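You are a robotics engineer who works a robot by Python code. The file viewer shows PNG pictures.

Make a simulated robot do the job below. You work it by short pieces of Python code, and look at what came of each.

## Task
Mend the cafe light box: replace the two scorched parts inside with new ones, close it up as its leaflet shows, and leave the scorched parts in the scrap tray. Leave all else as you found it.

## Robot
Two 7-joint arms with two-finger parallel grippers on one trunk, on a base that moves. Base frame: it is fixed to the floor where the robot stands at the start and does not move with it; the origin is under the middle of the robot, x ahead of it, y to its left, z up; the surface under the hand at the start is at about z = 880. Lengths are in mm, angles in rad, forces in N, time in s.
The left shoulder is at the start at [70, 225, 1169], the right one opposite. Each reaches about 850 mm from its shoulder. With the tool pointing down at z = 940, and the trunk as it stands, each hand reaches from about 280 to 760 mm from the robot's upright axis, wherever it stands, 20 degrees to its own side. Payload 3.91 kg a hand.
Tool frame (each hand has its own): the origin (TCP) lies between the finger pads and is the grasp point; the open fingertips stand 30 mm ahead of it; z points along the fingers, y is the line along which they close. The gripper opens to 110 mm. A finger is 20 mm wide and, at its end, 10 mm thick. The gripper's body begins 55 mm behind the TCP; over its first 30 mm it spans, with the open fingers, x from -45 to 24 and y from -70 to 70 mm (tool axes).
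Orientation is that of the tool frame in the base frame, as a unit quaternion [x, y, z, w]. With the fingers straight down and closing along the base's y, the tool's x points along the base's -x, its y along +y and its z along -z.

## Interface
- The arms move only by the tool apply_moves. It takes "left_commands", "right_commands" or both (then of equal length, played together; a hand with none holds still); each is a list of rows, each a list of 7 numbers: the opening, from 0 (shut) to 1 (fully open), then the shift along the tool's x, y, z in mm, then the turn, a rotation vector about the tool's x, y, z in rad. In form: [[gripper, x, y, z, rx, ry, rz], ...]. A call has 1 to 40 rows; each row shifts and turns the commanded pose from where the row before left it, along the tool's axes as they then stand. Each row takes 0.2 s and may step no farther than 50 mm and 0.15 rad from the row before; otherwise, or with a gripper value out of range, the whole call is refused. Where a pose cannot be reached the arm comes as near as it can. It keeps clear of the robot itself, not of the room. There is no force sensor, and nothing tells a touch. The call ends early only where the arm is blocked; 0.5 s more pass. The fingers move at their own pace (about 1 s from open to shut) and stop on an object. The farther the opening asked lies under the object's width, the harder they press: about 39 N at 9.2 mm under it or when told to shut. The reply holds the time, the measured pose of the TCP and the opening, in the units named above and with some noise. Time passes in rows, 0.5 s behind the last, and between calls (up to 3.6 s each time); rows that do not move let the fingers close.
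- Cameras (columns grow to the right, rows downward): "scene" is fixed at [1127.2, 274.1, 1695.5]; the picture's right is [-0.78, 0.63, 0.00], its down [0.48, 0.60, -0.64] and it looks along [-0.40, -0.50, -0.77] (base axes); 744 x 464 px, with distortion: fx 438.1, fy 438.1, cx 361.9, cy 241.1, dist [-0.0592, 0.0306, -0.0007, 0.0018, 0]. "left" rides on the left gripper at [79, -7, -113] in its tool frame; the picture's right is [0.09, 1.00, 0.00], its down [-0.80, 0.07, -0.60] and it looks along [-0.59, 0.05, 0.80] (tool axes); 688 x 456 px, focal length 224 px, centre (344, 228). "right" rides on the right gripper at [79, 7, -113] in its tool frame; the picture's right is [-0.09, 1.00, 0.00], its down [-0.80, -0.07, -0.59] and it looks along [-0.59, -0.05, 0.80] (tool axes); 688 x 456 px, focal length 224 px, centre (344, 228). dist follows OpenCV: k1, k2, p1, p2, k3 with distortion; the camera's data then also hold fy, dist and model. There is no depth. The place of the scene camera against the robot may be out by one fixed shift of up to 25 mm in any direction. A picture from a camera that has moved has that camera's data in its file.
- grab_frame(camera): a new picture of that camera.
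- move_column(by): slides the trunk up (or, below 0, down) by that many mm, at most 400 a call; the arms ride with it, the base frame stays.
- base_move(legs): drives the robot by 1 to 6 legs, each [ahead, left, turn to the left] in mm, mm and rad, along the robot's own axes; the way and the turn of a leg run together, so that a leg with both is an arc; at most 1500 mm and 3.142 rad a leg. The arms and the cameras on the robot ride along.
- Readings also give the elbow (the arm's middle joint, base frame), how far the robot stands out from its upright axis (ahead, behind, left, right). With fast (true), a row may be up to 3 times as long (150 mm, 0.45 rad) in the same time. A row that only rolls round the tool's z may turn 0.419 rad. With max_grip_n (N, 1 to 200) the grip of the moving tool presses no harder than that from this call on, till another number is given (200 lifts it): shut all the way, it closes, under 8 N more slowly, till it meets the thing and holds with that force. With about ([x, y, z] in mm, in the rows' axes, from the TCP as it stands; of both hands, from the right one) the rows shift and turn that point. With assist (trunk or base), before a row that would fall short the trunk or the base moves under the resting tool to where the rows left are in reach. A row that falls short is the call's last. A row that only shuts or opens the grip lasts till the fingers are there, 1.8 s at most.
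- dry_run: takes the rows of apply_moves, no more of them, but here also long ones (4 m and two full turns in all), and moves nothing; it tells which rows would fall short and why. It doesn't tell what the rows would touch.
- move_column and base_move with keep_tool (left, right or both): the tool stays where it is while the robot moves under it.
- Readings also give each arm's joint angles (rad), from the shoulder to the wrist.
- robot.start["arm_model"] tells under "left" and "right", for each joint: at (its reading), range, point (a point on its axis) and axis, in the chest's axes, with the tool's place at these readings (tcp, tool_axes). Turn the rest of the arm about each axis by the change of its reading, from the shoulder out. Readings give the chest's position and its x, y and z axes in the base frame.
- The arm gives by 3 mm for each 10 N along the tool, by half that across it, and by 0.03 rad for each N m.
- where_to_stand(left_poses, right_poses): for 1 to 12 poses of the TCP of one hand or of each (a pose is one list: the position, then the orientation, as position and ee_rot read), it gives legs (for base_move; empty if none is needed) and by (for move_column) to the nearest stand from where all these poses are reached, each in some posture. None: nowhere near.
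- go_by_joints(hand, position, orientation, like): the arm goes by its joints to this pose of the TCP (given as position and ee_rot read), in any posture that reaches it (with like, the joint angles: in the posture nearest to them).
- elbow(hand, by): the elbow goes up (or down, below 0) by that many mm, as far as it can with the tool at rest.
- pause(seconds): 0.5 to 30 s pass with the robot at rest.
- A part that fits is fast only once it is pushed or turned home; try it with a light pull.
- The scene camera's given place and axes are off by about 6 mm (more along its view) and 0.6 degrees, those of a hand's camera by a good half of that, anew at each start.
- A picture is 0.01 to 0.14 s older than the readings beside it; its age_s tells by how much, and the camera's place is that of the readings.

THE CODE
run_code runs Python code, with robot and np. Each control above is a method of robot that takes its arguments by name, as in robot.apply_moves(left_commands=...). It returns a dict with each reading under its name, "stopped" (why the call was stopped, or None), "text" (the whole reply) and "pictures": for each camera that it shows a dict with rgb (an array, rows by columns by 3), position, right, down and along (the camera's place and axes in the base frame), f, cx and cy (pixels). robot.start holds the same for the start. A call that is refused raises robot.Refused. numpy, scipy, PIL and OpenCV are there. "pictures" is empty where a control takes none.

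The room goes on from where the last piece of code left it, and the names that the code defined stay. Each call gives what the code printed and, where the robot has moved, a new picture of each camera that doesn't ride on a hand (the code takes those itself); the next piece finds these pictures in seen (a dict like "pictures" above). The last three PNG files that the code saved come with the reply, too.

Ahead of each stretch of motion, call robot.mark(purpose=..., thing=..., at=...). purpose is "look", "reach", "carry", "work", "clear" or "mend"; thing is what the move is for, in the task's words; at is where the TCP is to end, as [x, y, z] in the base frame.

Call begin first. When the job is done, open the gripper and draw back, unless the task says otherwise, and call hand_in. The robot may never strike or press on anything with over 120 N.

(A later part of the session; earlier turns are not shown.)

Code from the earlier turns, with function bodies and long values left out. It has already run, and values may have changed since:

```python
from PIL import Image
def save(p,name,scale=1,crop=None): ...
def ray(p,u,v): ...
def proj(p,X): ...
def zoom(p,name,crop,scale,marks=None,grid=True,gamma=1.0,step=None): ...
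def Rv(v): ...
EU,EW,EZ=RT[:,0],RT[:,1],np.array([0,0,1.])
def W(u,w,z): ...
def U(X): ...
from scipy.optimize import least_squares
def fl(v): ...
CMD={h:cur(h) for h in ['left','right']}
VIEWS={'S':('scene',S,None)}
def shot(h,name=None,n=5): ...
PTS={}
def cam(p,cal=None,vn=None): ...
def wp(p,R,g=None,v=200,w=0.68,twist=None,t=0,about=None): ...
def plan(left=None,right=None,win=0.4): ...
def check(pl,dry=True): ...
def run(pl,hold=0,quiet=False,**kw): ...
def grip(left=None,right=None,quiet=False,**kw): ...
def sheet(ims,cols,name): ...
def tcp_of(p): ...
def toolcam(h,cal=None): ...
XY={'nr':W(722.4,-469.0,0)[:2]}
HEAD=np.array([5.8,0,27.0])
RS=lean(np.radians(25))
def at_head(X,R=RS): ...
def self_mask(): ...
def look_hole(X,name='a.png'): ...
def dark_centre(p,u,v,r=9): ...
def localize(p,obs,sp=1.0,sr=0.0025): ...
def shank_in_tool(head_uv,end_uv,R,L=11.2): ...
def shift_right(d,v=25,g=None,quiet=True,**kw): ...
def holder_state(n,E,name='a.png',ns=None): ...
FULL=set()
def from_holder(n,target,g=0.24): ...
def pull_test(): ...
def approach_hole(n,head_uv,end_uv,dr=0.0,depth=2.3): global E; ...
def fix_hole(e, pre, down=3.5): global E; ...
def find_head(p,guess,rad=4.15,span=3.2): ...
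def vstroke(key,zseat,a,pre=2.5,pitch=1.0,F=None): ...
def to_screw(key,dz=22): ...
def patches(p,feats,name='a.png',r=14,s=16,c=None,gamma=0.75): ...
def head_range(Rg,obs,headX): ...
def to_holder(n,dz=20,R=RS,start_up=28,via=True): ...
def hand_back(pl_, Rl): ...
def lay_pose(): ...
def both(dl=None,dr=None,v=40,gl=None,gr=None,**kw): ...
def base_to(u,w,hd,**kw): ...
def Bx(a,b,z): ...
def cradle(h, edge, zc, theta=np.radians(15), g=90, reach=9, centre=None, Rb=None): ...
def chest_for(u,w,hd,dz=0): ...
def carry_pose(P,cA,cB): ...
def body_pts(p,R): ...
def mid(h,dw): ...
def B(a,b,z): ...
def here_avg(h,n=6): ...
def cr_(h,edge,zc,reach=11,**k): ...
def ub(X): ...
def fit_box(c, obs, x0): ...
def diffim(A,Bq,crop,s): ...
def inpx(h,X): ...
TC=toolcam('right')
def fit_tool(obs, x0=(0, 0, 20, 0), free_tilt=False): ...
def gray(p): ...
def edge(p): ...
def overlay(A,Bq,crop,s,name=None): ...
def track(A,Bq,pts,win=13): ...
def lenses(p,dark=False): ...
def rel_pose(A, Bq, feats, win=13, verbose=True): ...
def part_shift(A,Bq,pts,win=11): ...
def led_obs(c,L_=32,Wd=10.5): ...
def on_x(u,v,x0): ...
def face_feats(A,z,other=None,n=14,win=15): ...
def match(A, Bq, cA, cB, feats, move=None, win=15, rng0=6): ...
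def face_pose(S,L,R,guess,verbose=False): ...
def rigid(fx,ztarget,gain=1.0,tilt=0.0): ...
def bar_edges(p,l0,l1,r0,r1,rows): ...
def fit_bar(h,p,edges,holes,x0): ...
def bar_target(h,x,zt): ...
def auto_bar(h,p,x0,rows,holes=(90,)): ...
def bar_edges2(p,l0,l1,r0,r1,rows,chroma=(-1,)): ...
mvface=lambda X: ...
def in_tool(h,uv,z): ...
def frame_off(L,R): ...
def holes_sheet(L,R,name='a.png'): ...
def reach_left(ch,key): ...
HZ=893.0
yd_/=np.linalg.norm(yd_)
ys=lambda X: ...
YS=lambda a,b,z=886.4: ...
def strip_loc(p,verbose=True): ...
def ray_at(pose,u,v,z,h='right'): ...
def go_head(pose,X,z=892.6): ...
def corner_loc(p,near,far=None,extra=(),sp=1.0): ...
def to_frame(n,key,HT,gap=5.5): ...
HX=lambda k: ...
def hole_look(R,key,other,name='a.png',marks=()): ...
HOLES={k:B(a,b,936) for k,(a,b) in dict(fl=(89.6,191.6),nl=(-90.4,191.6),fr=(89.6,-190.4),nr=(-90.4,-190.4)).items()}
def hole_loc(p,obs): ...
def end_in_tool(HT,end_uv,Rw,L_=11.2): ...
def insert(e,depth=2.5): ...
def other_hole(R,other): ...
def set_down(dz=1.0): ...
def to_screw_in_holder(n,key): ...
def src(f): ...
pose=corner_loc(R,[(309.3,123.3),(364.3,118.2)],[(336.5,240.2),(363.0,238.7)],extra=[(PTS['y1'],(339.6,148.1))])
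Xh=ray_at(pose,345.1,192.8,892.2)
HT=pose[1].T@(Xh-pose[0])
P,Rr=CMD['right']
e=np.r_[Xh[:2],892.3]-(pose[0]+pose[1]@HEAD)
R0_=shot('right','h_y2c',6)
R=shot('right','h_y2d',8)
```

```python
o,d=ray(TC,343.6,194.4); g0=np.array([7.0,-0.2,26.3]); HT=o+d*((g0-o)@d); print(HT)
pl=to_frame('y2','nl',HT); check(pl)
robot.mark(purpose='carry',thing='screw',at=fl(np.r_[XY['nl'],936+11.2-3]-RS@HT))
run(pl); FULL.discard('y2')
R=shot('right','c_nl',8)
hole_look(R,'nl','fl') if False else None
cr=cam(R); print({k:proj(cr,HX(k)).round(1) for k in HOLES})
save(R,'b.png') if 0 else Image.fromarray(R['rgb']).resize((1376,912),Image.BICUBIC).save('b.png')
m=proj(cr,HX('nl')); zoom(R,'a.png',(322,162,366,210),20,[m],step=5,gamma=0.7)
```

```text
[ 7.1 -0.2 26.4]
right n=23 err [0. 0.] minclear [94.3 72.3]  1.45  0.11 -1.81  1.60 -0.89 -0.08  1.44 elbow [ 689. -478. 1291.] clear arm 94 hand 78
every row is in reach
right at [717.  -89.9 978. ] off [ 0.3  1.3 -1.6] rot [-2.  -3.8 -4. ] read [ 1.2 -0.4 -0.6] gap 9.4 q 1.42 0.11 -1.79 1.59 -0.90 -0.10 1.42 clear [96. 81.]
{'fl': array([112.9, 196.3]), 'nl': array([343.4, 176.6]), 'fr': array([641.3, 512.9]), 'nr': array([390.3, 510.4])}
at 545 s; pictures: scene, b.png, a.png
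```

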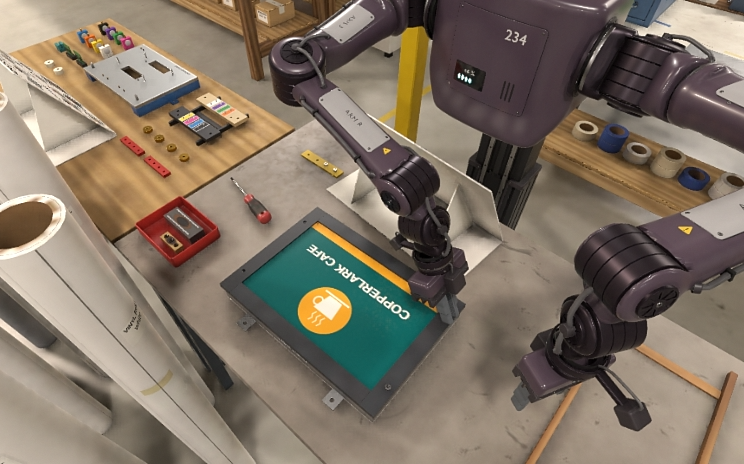

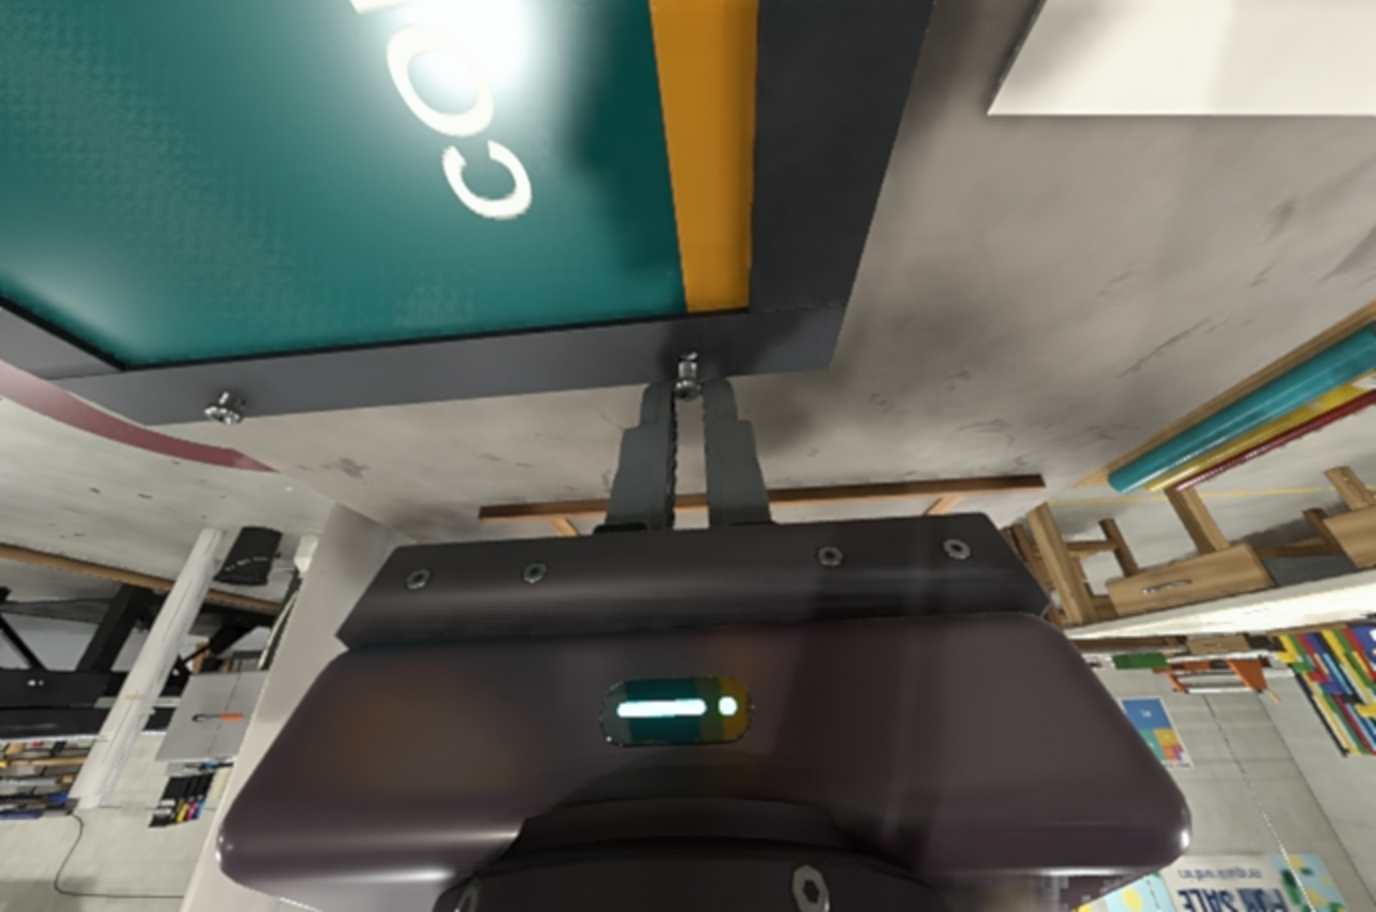

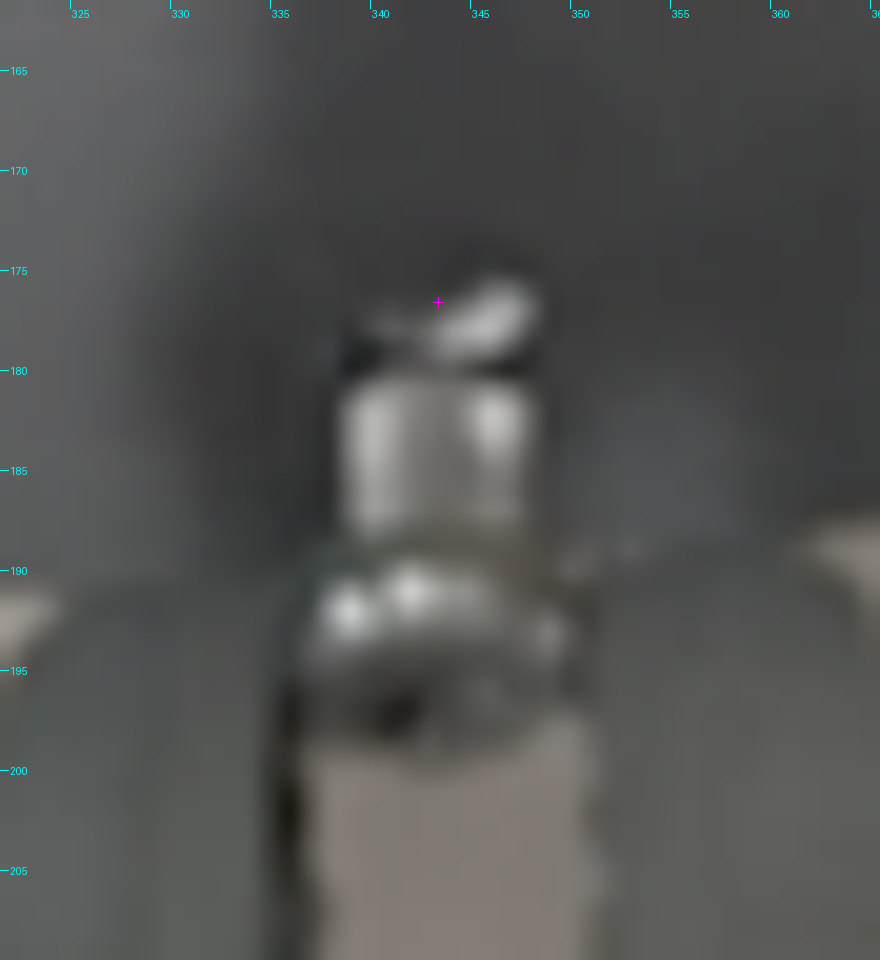

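```python
print(list(VIEWS)[-14:])
def enh(p,crop,scale,lo,hi,marks=None):
    q=dict(p); a=np.clip((p['rgb'].astype(float)-lo)/(hi-lo),0,1); q['rgb']=(255*a**0.8).astype(np.uint8); return zoom(q,None,crop,scale,marks,step=5)
R=shot('right','c_nl',20)
m2=proj(cr,HX('fl'))
sheet([enh(R,(325,165,362,202),22,10,90),enh(R,(92,180,132,217),22,10,200,[m2])],2,'a.png')
```

```text
['R53', 'L54', 'R54', 'S54', 'R55', 'R56', 'R57', 'R58', 'R59', 'h_y2', 'h_y2b', 'h_y2c', 'h_y2d', 'c_nl']
at 545 s; pictures: a.png
```

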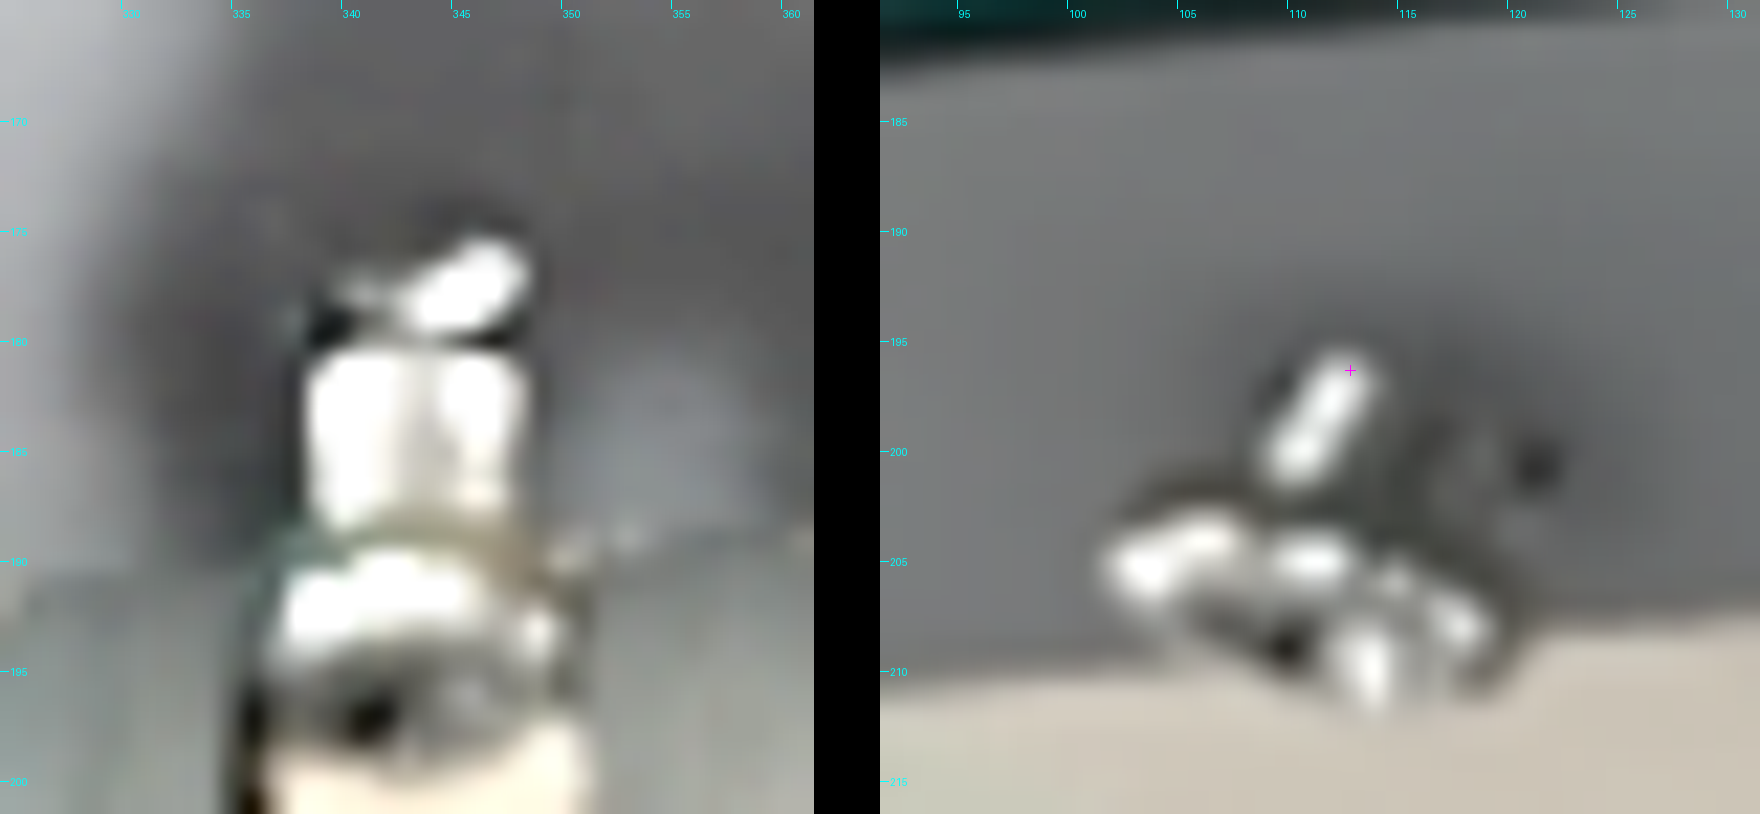

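```python
sheet([enh(VIEWS[k],(328,166,360,204),14,10,140) for k in ('R56','R57','R58','R59','c_nl')],5,'a.png')
for k in ('R56','R57','R58','R59','c_nl'): print(k,U(tcp_of(VIEWS[k])[0]).round(1),proj(cam(VIEWS[k]),HX('fl' if k!='c_nl' else 'nl')).round(1))
```

```text
R56 [ 509.3 -685.6  919.8] [233.7 333.2]
R57 [ 509.  -684.8  919.1] [233.  334.7]
R58 [896.2 -89.6 978.1] [342.4 177.8]
R59 [897.4 -89.6 971. ] [344.5 185.2]
c_nl [717.  -89.9 978. ] [343.4 176.6]
at 545 s; pictures: none, as the robot has not moved
```

View a.png

```text
The path a.png is not an absolute path, it should start with `/`. Maybe you meant /a.png?
```

```python
sheet([enh(VIEWS[k],(328,166,360,204),17,10,140) for k in ('R58','R59','c_nl')],3,'cmp.png')
import os; print(os.getcwd())
```

```text
/workdir/runs/start0
at 545 s; pictures: cmp.png
```

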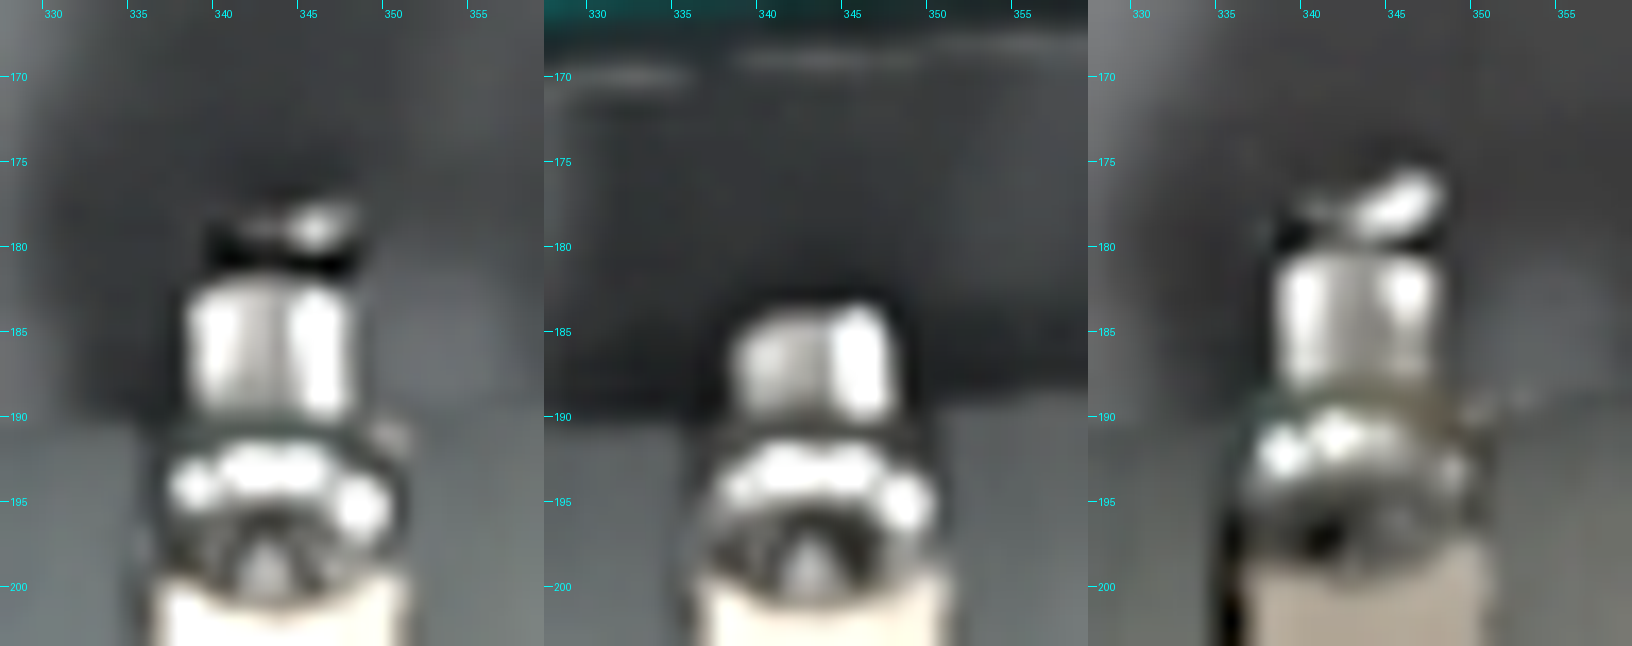

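```python
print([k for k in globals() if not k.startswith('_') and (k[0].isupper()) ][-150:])
Image.fromarray(VIEWS['R58']['rgb']).resize((1376,912),Image.BICUBIC).save('b.png')
sheet([enh(R,(c[0]-14,c[1]-14,c[0]+14,c[1]+14),14,5,170) for c in ((416,183),(374,155),(61,184),(75,211))],4,'cmp.png')
```

```text
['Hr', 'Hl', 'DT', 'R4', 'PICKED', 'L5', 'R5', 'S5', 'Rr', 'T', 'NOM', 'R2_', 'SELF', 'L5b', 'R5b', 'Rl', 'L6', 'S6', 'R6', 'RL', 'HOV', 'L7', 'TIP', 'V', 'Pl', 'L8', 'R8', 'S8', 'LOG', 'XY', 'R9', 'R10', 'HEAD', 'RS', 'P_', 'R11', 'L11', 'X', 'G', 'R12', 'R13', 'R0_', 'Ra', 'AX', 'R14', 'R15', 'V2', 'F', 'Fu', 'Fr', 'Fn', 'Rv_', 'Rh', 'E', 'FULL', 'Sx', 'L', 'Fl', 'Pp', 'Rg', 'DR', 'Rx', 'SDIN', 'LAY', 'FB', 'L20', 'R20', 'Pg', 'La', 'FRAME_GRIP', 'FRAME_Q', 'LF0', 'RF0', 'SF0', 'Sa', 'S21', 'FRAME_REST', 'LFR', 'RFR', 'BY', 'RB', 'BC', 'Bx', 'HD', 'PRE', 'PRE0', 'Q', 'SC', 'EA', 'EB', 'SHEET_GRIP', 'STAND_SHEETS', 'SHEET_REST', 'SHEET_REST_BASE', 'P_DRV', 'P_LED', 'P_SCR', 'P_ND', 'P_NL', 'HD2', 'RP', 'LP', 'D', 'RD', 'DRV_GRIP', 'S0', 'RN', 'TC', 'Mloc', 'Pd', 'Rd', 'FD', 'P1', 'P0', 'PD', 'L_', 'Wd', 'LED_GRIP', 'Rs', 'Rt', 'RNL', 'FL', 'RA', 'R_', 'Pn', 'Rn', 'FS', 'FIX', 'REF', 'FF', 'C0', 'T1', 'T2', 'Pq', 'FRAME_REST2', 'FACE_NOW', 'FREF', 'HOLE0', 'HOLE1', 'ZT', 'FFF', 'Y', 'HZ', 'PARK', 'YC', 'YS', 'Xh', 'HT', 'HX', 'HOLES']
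at 545 s; pictures: b.png, cmp.png
```

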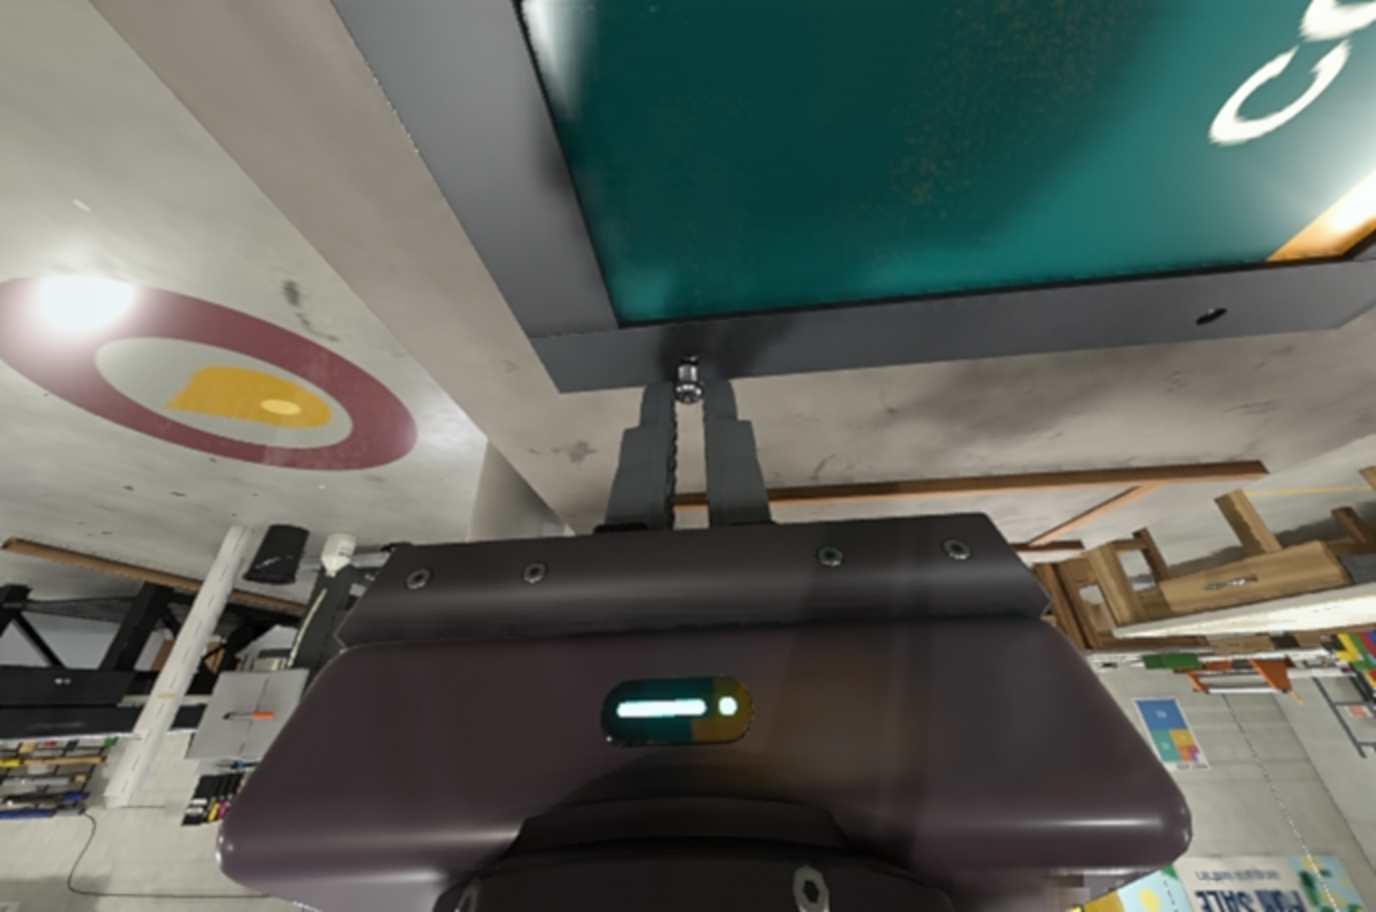

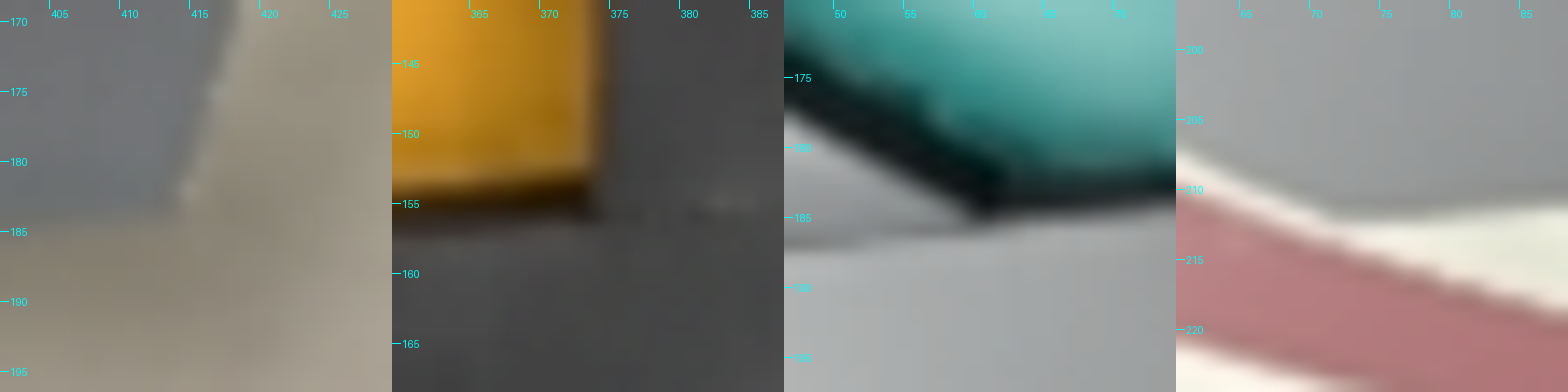

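```python
A=VIEWS['R58']; Bv=VIEWS['R59']
sheet([enh(A,(c[0]-14,c[1]-14,c[0]+14,c[1]+14),11,5,170) for c in ((668,163),(672,129),(310,163),(280,196),(605,157))]+[enh(Bv,(max(c[0]-14,0),c[1]-14,min(c[0]+14,688),c[1]+14),11,5,170) for c in ((674,169),(674,135),(310,170),(279,202),(615,163))],5,'cmp.png')
```

```text
at 545 s; pictures: cmp.png
```

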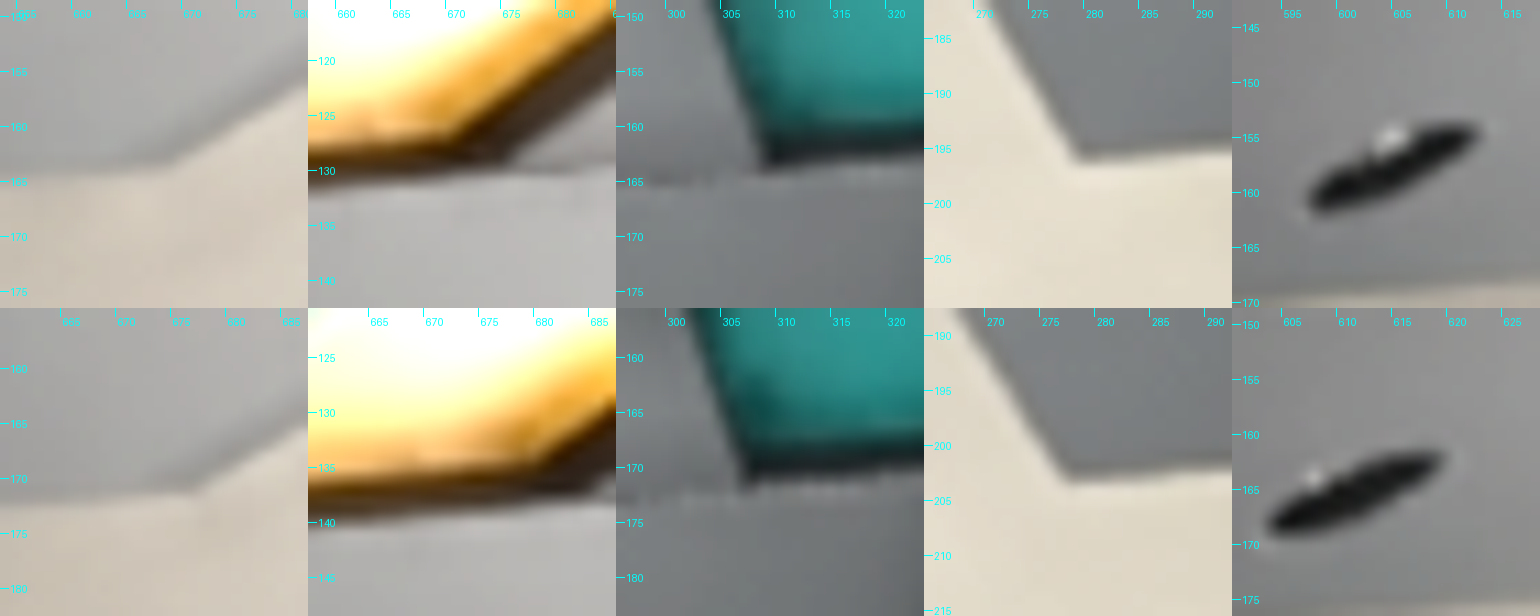

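```python
OBS={'R58':dict(on=(668.0,164.0),inn=(675.5,129.5),inf=(308.7,164.3),of=(279.3,196.3),hn=(605.1,157.8)),
     'R59':dict(on=(676.3,171.5),inn=(684.5,137.3),inf=(306.8,171.5),of=(277.3,203.5),hn=(611.7,165.3)),
     'c_nl':dict(on=(414.4,184.2),inn=(374.2,156.0),inf=(60.5,185.5),of=(71.5,212.3))}
def bar_pts(g,side='l'):
    f,n=HOLES['f'+side],HOLES['n'+side]; c=(f+n)/2; a=(f-n)/np.linalg.norm(f-n); b=np.cross(EZ,a)*(1 if side=='l' else -1)
    Lo,Li,bo,bi=g
    return dict(on=c-Lo*a+bo*b,of=c+Lo*a+bo*b,inn=c-Li*a-bi*b,inf=c+Li*a-bi*b,hn=n,hf=f)
tc=toolcam('right')
def pose_of(p,x):
    p0,R0=tcp_of(p); pm=(p0+p['tcp'][0])/2; return pm+x[:3],Rv(x[3:]*1e-3)@R0
def res(x):
    P=bar_pts(x[:4]); r=[]
    for i,(k,o) in enumerate(OBS.items()):
        xx=x[4+6*i:10+6*i]; p,Rw=pose_of(VIEWS[k],xx)
        r+=list(((proj(tc,(np.array([P[j] for j in o])-p)@Rw)-np.array(list(o.values())))/0.3).ravel())+list(xx[:3]/np.array([2,2,1.5]))+list(xx[3:]/3)
    return np.array(r)
s=least_squares(res,np.r_[140,110,15,15,np.zeros(18)]); print(s.x[:4].round(2),np.abs(s.fun).max().round(2)); GBAR=s.x[:4]
PS={}
for i,k in enumerate(OBS):
    PS[k]=pose_of(VIEWS[k],s.x[4+6*i:10+6*i]); print(k,s.x[4+6*i:10+6*i].round(1),U(PS[k][0]).round(1),'hole px',proj(tc,(HOLES['nl' if k=='c_nl' else 'fl']-PS[k][0])@PS[k][1]).round(1))
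HT1=np.array([6.1,-0.2,25.4])
E1=end_in_tool(HT1,(343.1,184.0),PS['R58'][1])
for k in ('R58','R59'): print(k,U(PS[k][0]+PS[k][1]@E1-HOLES['fl']))
E=end_in_tool(HT,(343.3,182.9),PS['c_nl'][1]); e=PS['c_nl'][0]+PS['c_nl'][1]@E-HOLES['nl']; print(U(e))
```

```text
[143.5 112.1  12.5  19.8] 1.57
R58 [ 0.8 -2.2 -0.8  1.1  1.7 -0.9] [897.7 -91.8 976.8] hole px [344.4 180.6]
R59 [-0.4 -1.8 -0.3 -1.4  0.6 -2.1] [896.8 -91.3 969.8] hole px [343.6 187.8]
c_nl [-0.  -3.  -0.1 -0.9  0.2 -0.5] [717.  -93.  977.6] hole px [343.5 179.3]
end [10.7 -0.2 35.5] lean [0.  0.1 0.1]
R58 [ 1.  -1.2  4.1]
R59 [ 0.2 -0.8 -2.9]
end [11.2 -0.  36.2] lean [-0.1  0.5  0.5]
[ 0.2 -0.7  4. ]
at 545 s; pictures: none, as the robot has not moved
```

```python
e2=e+W(0,0.4,0)
insert(e2,2.8)
R=shot('right','i_nl',12)
sheet([enh(VIEWS[k],(328,166,360,204),17,10,140) for k in ('c_nl','i_nl')],3,'a.png')
sheet([enh(R,(c[0]-14,c[1]-14,c[0]+14,c[1]+14),14,5,170) for c in ((416,190),(374,162),(55,191),(65,218))],4,'cmp.png')
```

```text
right at [717.  -90.9 972. ] off [ 0.6 -0.  -0.8] rot [ 0.3 -2.9 -2.8] read [ 0.5  1.9 -0.8] gap 9.4 q 1.41 0.10 -1.80 1.58 -0.89 -0.11 1.41 clear [95. 84.]
at 546 s; pictures: scene, a.png, cmp.png
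```

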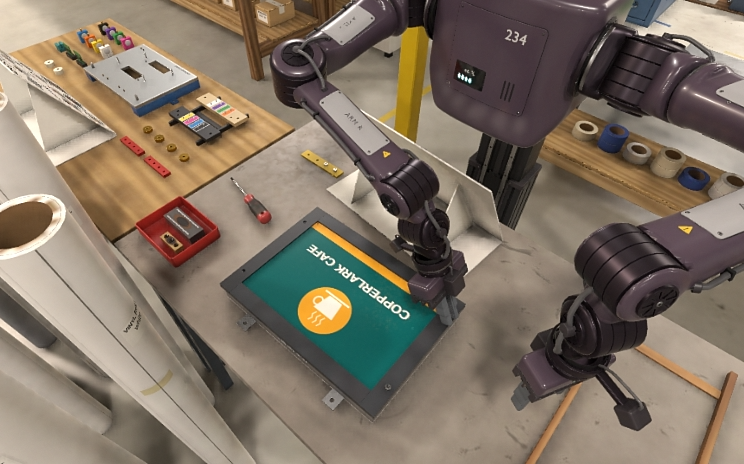

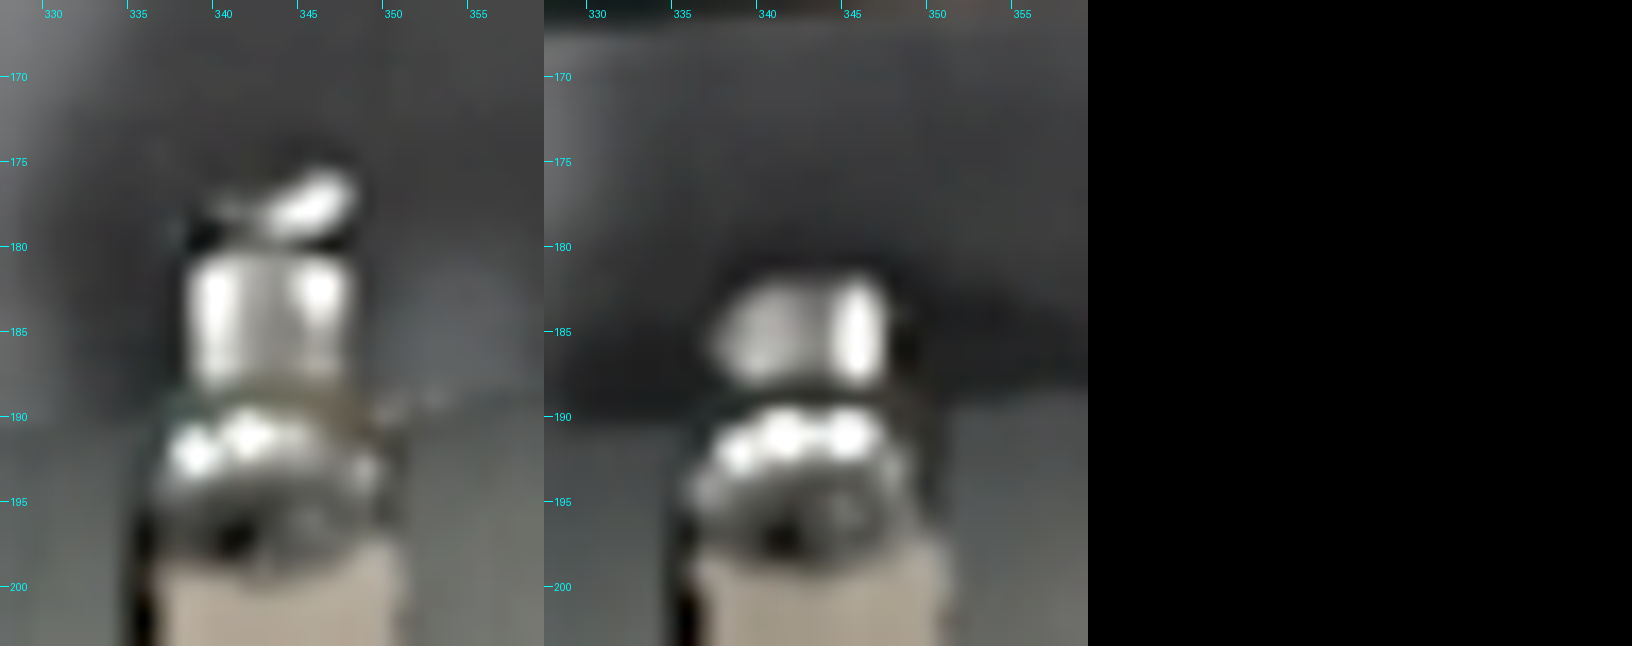

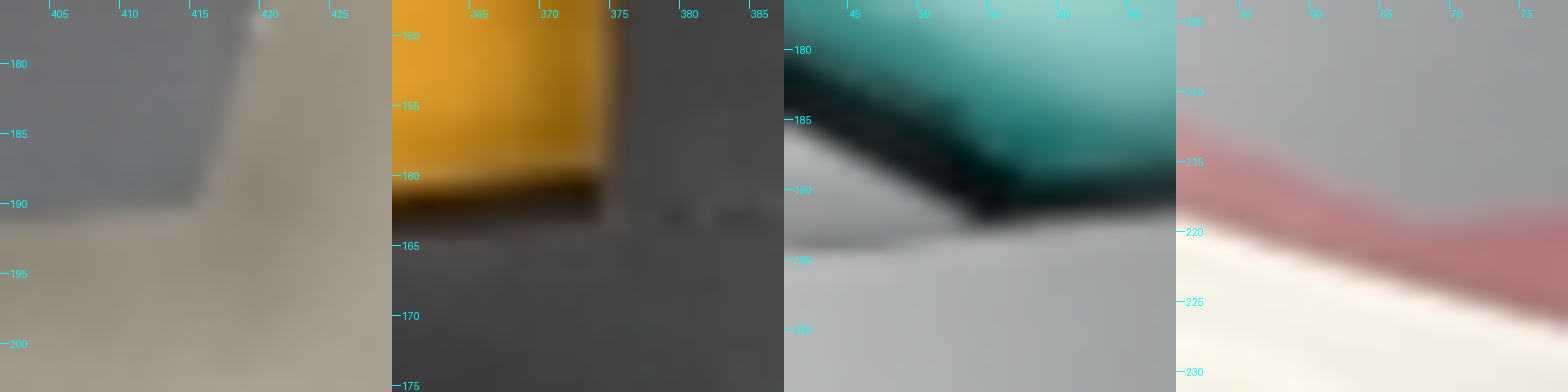

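```python
def bar_loc(p,o,side):
    P=bar_pts(GBAR,side); X=np.array([P[j] for j in o]); uv=np.array(list(o.values()))
    def r(x):
        pp,Rw=pose_of(p,x); return np.r_[((proj(tc,(X-pp)@Rw)-uv)/0.3).ravel(),x[:3]/np.array([2,2,1.5]),x[3:]/3]
    s=least_squares(r,np.zeros(6)); print('loc',s.x.round(1),'res px',(np.abs(s.fun[:-6]).max()*0.3).round(2)); return pose_of(p,s.x)
pose=bar_loc(R,dict(on=(415.6,190.2),inn=(374.6,163.3),inf=(54.3,192.8),of=(67.0,219.3)),'l')
e=pose[0]+pose[1]@E-HOLES['nl']; print(U(e))
if e[2]<-1.8:
    R=set_down(1.0)
    zoom(R,'a.png',(314,160,374,215),14,gamma=0.7)
```

```text
loc [ 0.1 -3.  -0.4 -0.5  1.1 -2.4] res px 0.26
[-0.1 -0.5 -2.3]
at 549 s; pictures: scene, a.png
```

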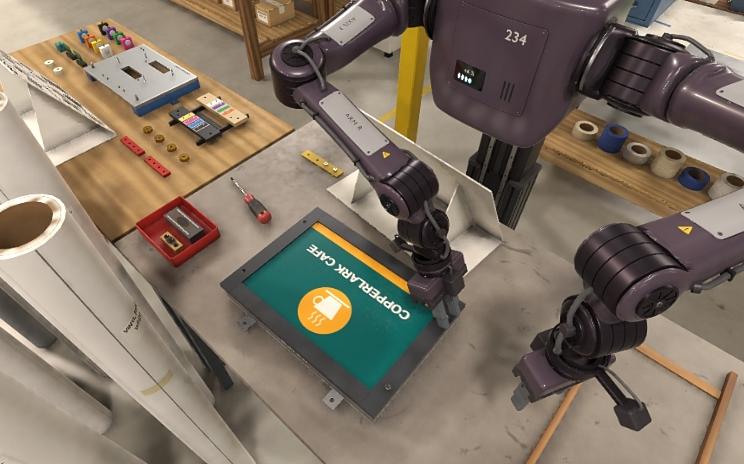

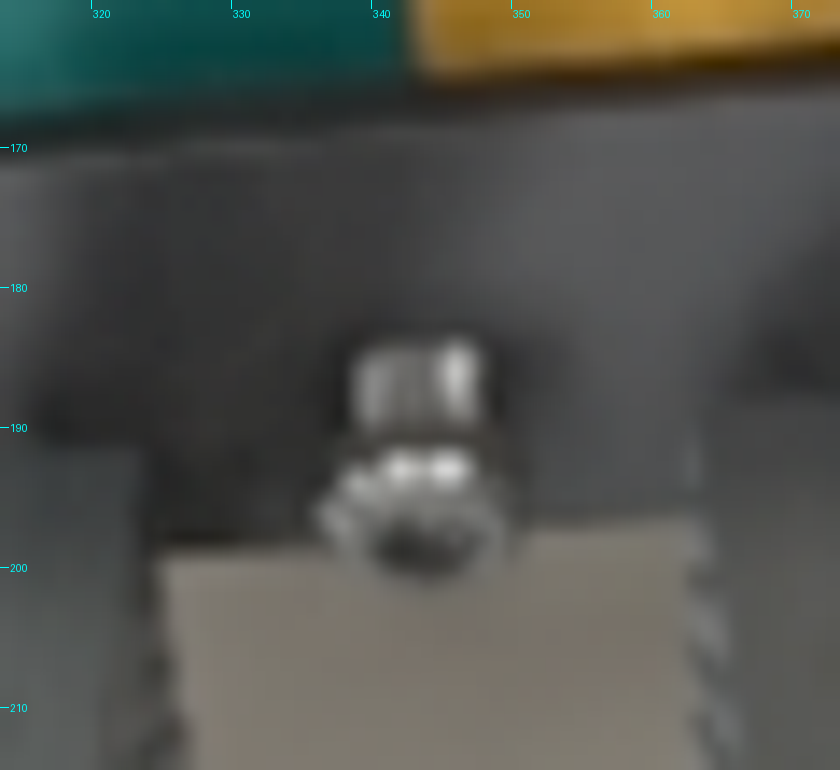

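```python
pl=to_screw_in_holder('y3','nl'); check(pl)
robot.mark(purpose='reach',thing='screw',at=fl(at_head(np.r_[PTS['y3'][:2],HZ])[0]))
run(pl)
R=shot('right','h_y3',8)
cs=[proj(cam(R),YS(a,b)).round(1) for a,b in((14,-70),(-14,-70),(14,70),(-14,70))]; print(cs)
def holder_look(R):
    cs=np.array([proj(cam(R),YS(a,b)) for a,b in((14,-70),(-14,-70),(14,70),(-14,70))]).round().astype(int)
    sheet([zoom(R,None,(cs[0,0]-10,max(cs[1,1]-10,0),cs[1,0]+12,cs[1,1]+85),9,step=5,gamma=0.9),zoom(R,None,(322,160,370,225),13,step=5,gamma=0.9)],2,'a.png')
holder_look(R)
```

```text
right n=22 err [0. 0.] minclear [89.1 63. ]  1.53  2.03 -2.17  2.10 -1.01  0.15 -0.03 elbow [ 271. -737. 1332.] clear arm 89 hand 63
every row is in reach
right at [ 510.8 -616.3  931.6] off [-0.2  0.8 -2.3] rot [ 0.1 -2.7 -4.4] read [-0.4 -0.1 -2. ] gap 26.5 q 1.55 2.04 -2.17 2.12 -1.02 0.14 -0.01 clear [88. 61.]
[array([292.9,  29.1]), array([362.8,  22.2]), array([332.1, 213.7]), array([361.6, 211.8])]
at 554 s; pictures: scene, a.png
```

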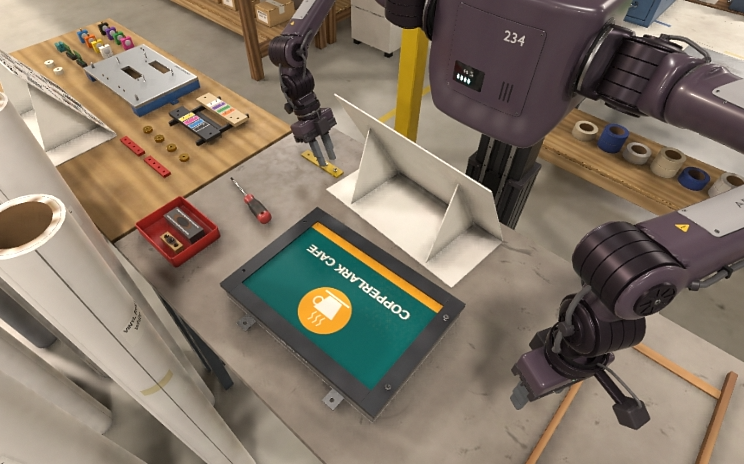

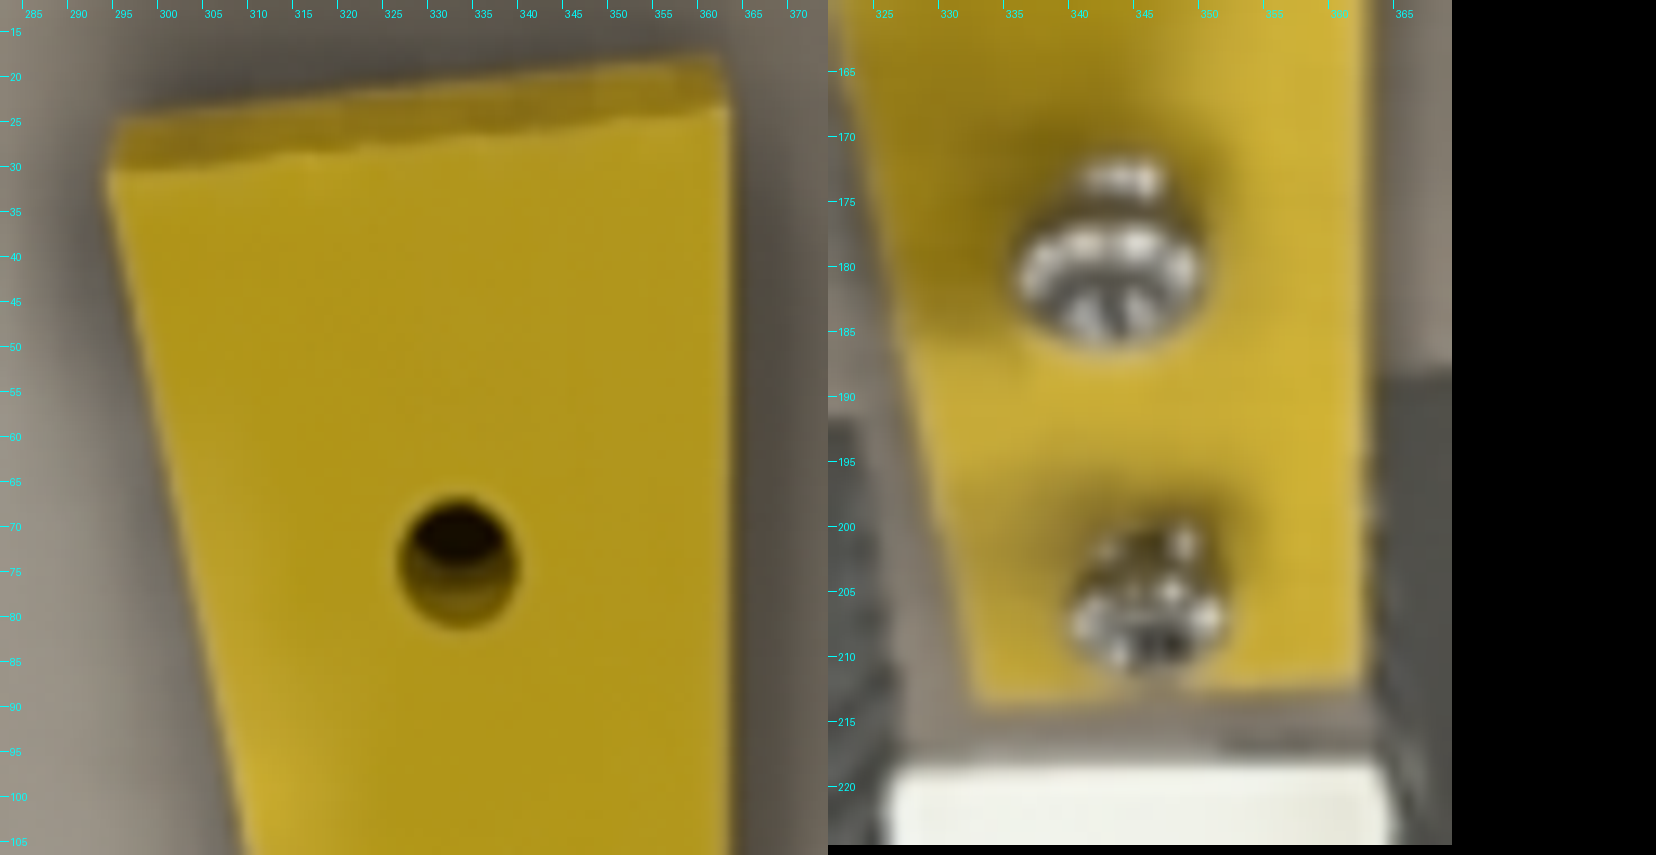

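```python
pose=corner_loc(R,[(294.0,30.7),(363.7,23.3)],[(332.7,214.1),(363.0,212.2)],extra=[(PTS['y1'],(333.5,74.2))])
Xh=ray_at(pose,343.4,181.0,892.2); print(ys(Xh), ys(PTS['y3']))
go_head(pose,Xh-W(0.3,0.7,0),892.4)
R=shot('right','h_y3b',8)
holder_look(R)
```

```text
loc [0.7, -0.3, -0.3] [-0.3  0.1 -3.1] res px 0.55
[0.47, 16.63, 892.2] [-0.06, 17.38, 886.39]
move [ -0.4  -1.9 -12. ]
at 555 s; pictures: scene, a.png
```

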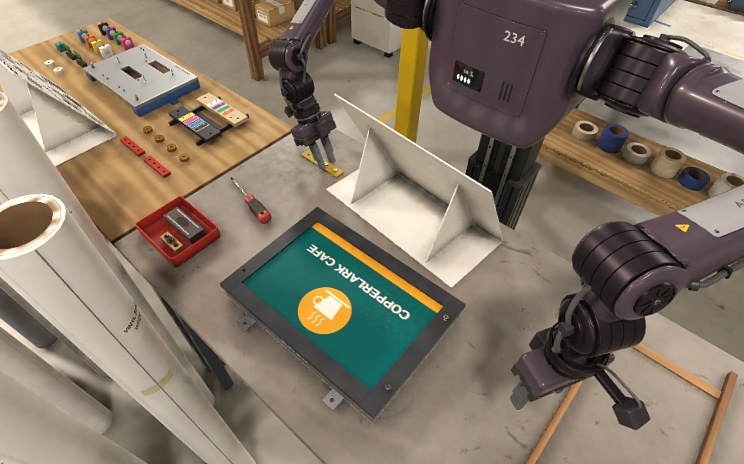

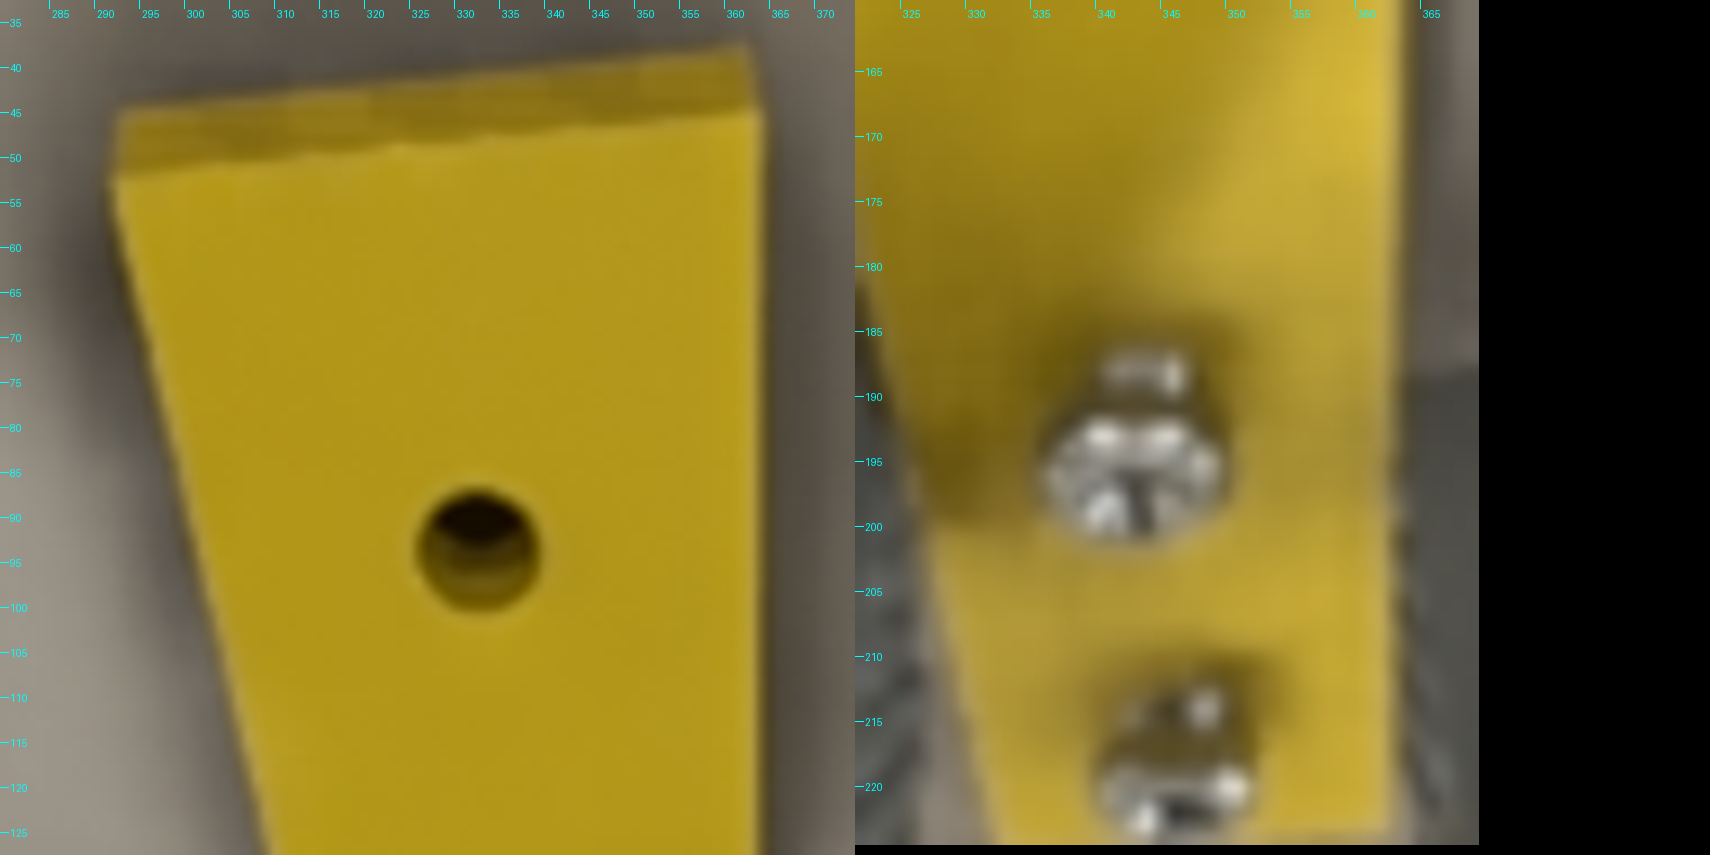

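```python
pose=corner_loc(R,[(291.7,52.3),(364.2,44.7)],None,extra=[(PTS['y1'],(332.8,93.6)),(YS(-14,70),(363.0,223.7))])
Xh=ray_at(pose,343.0,195.9,892.2); print(ys(Xh)); HT=pose[1].T@(Xh-pose[0]); print('HT',HT)
grip(right=0)
R=shot('right','h_y3d',8)
zoom(R,'a.png',(314,165,374,225),10,marks=[proj(TC,HEAD)],gamma=0.8)
```

```text
loc [0.7, -0.7, 0.4] [ 0.1  0.5 -4.3] res px 0.51
[0.69, 17.02, 892.2]
HT [ 4.7 -0.8 28.6]
right at [ 510.3 -618.   920.2] off [-0.3  0.9 -1.7] rot [ 0.9 -1.9 -3.9] read [ 0.5  0.3 -1.7] gap 9.6 q 1.54 2.01 -2.21 2.09 -0.97 0.14 -0.02 clear [91. 63.]
at 556 s; pictures: scene, a.png
```

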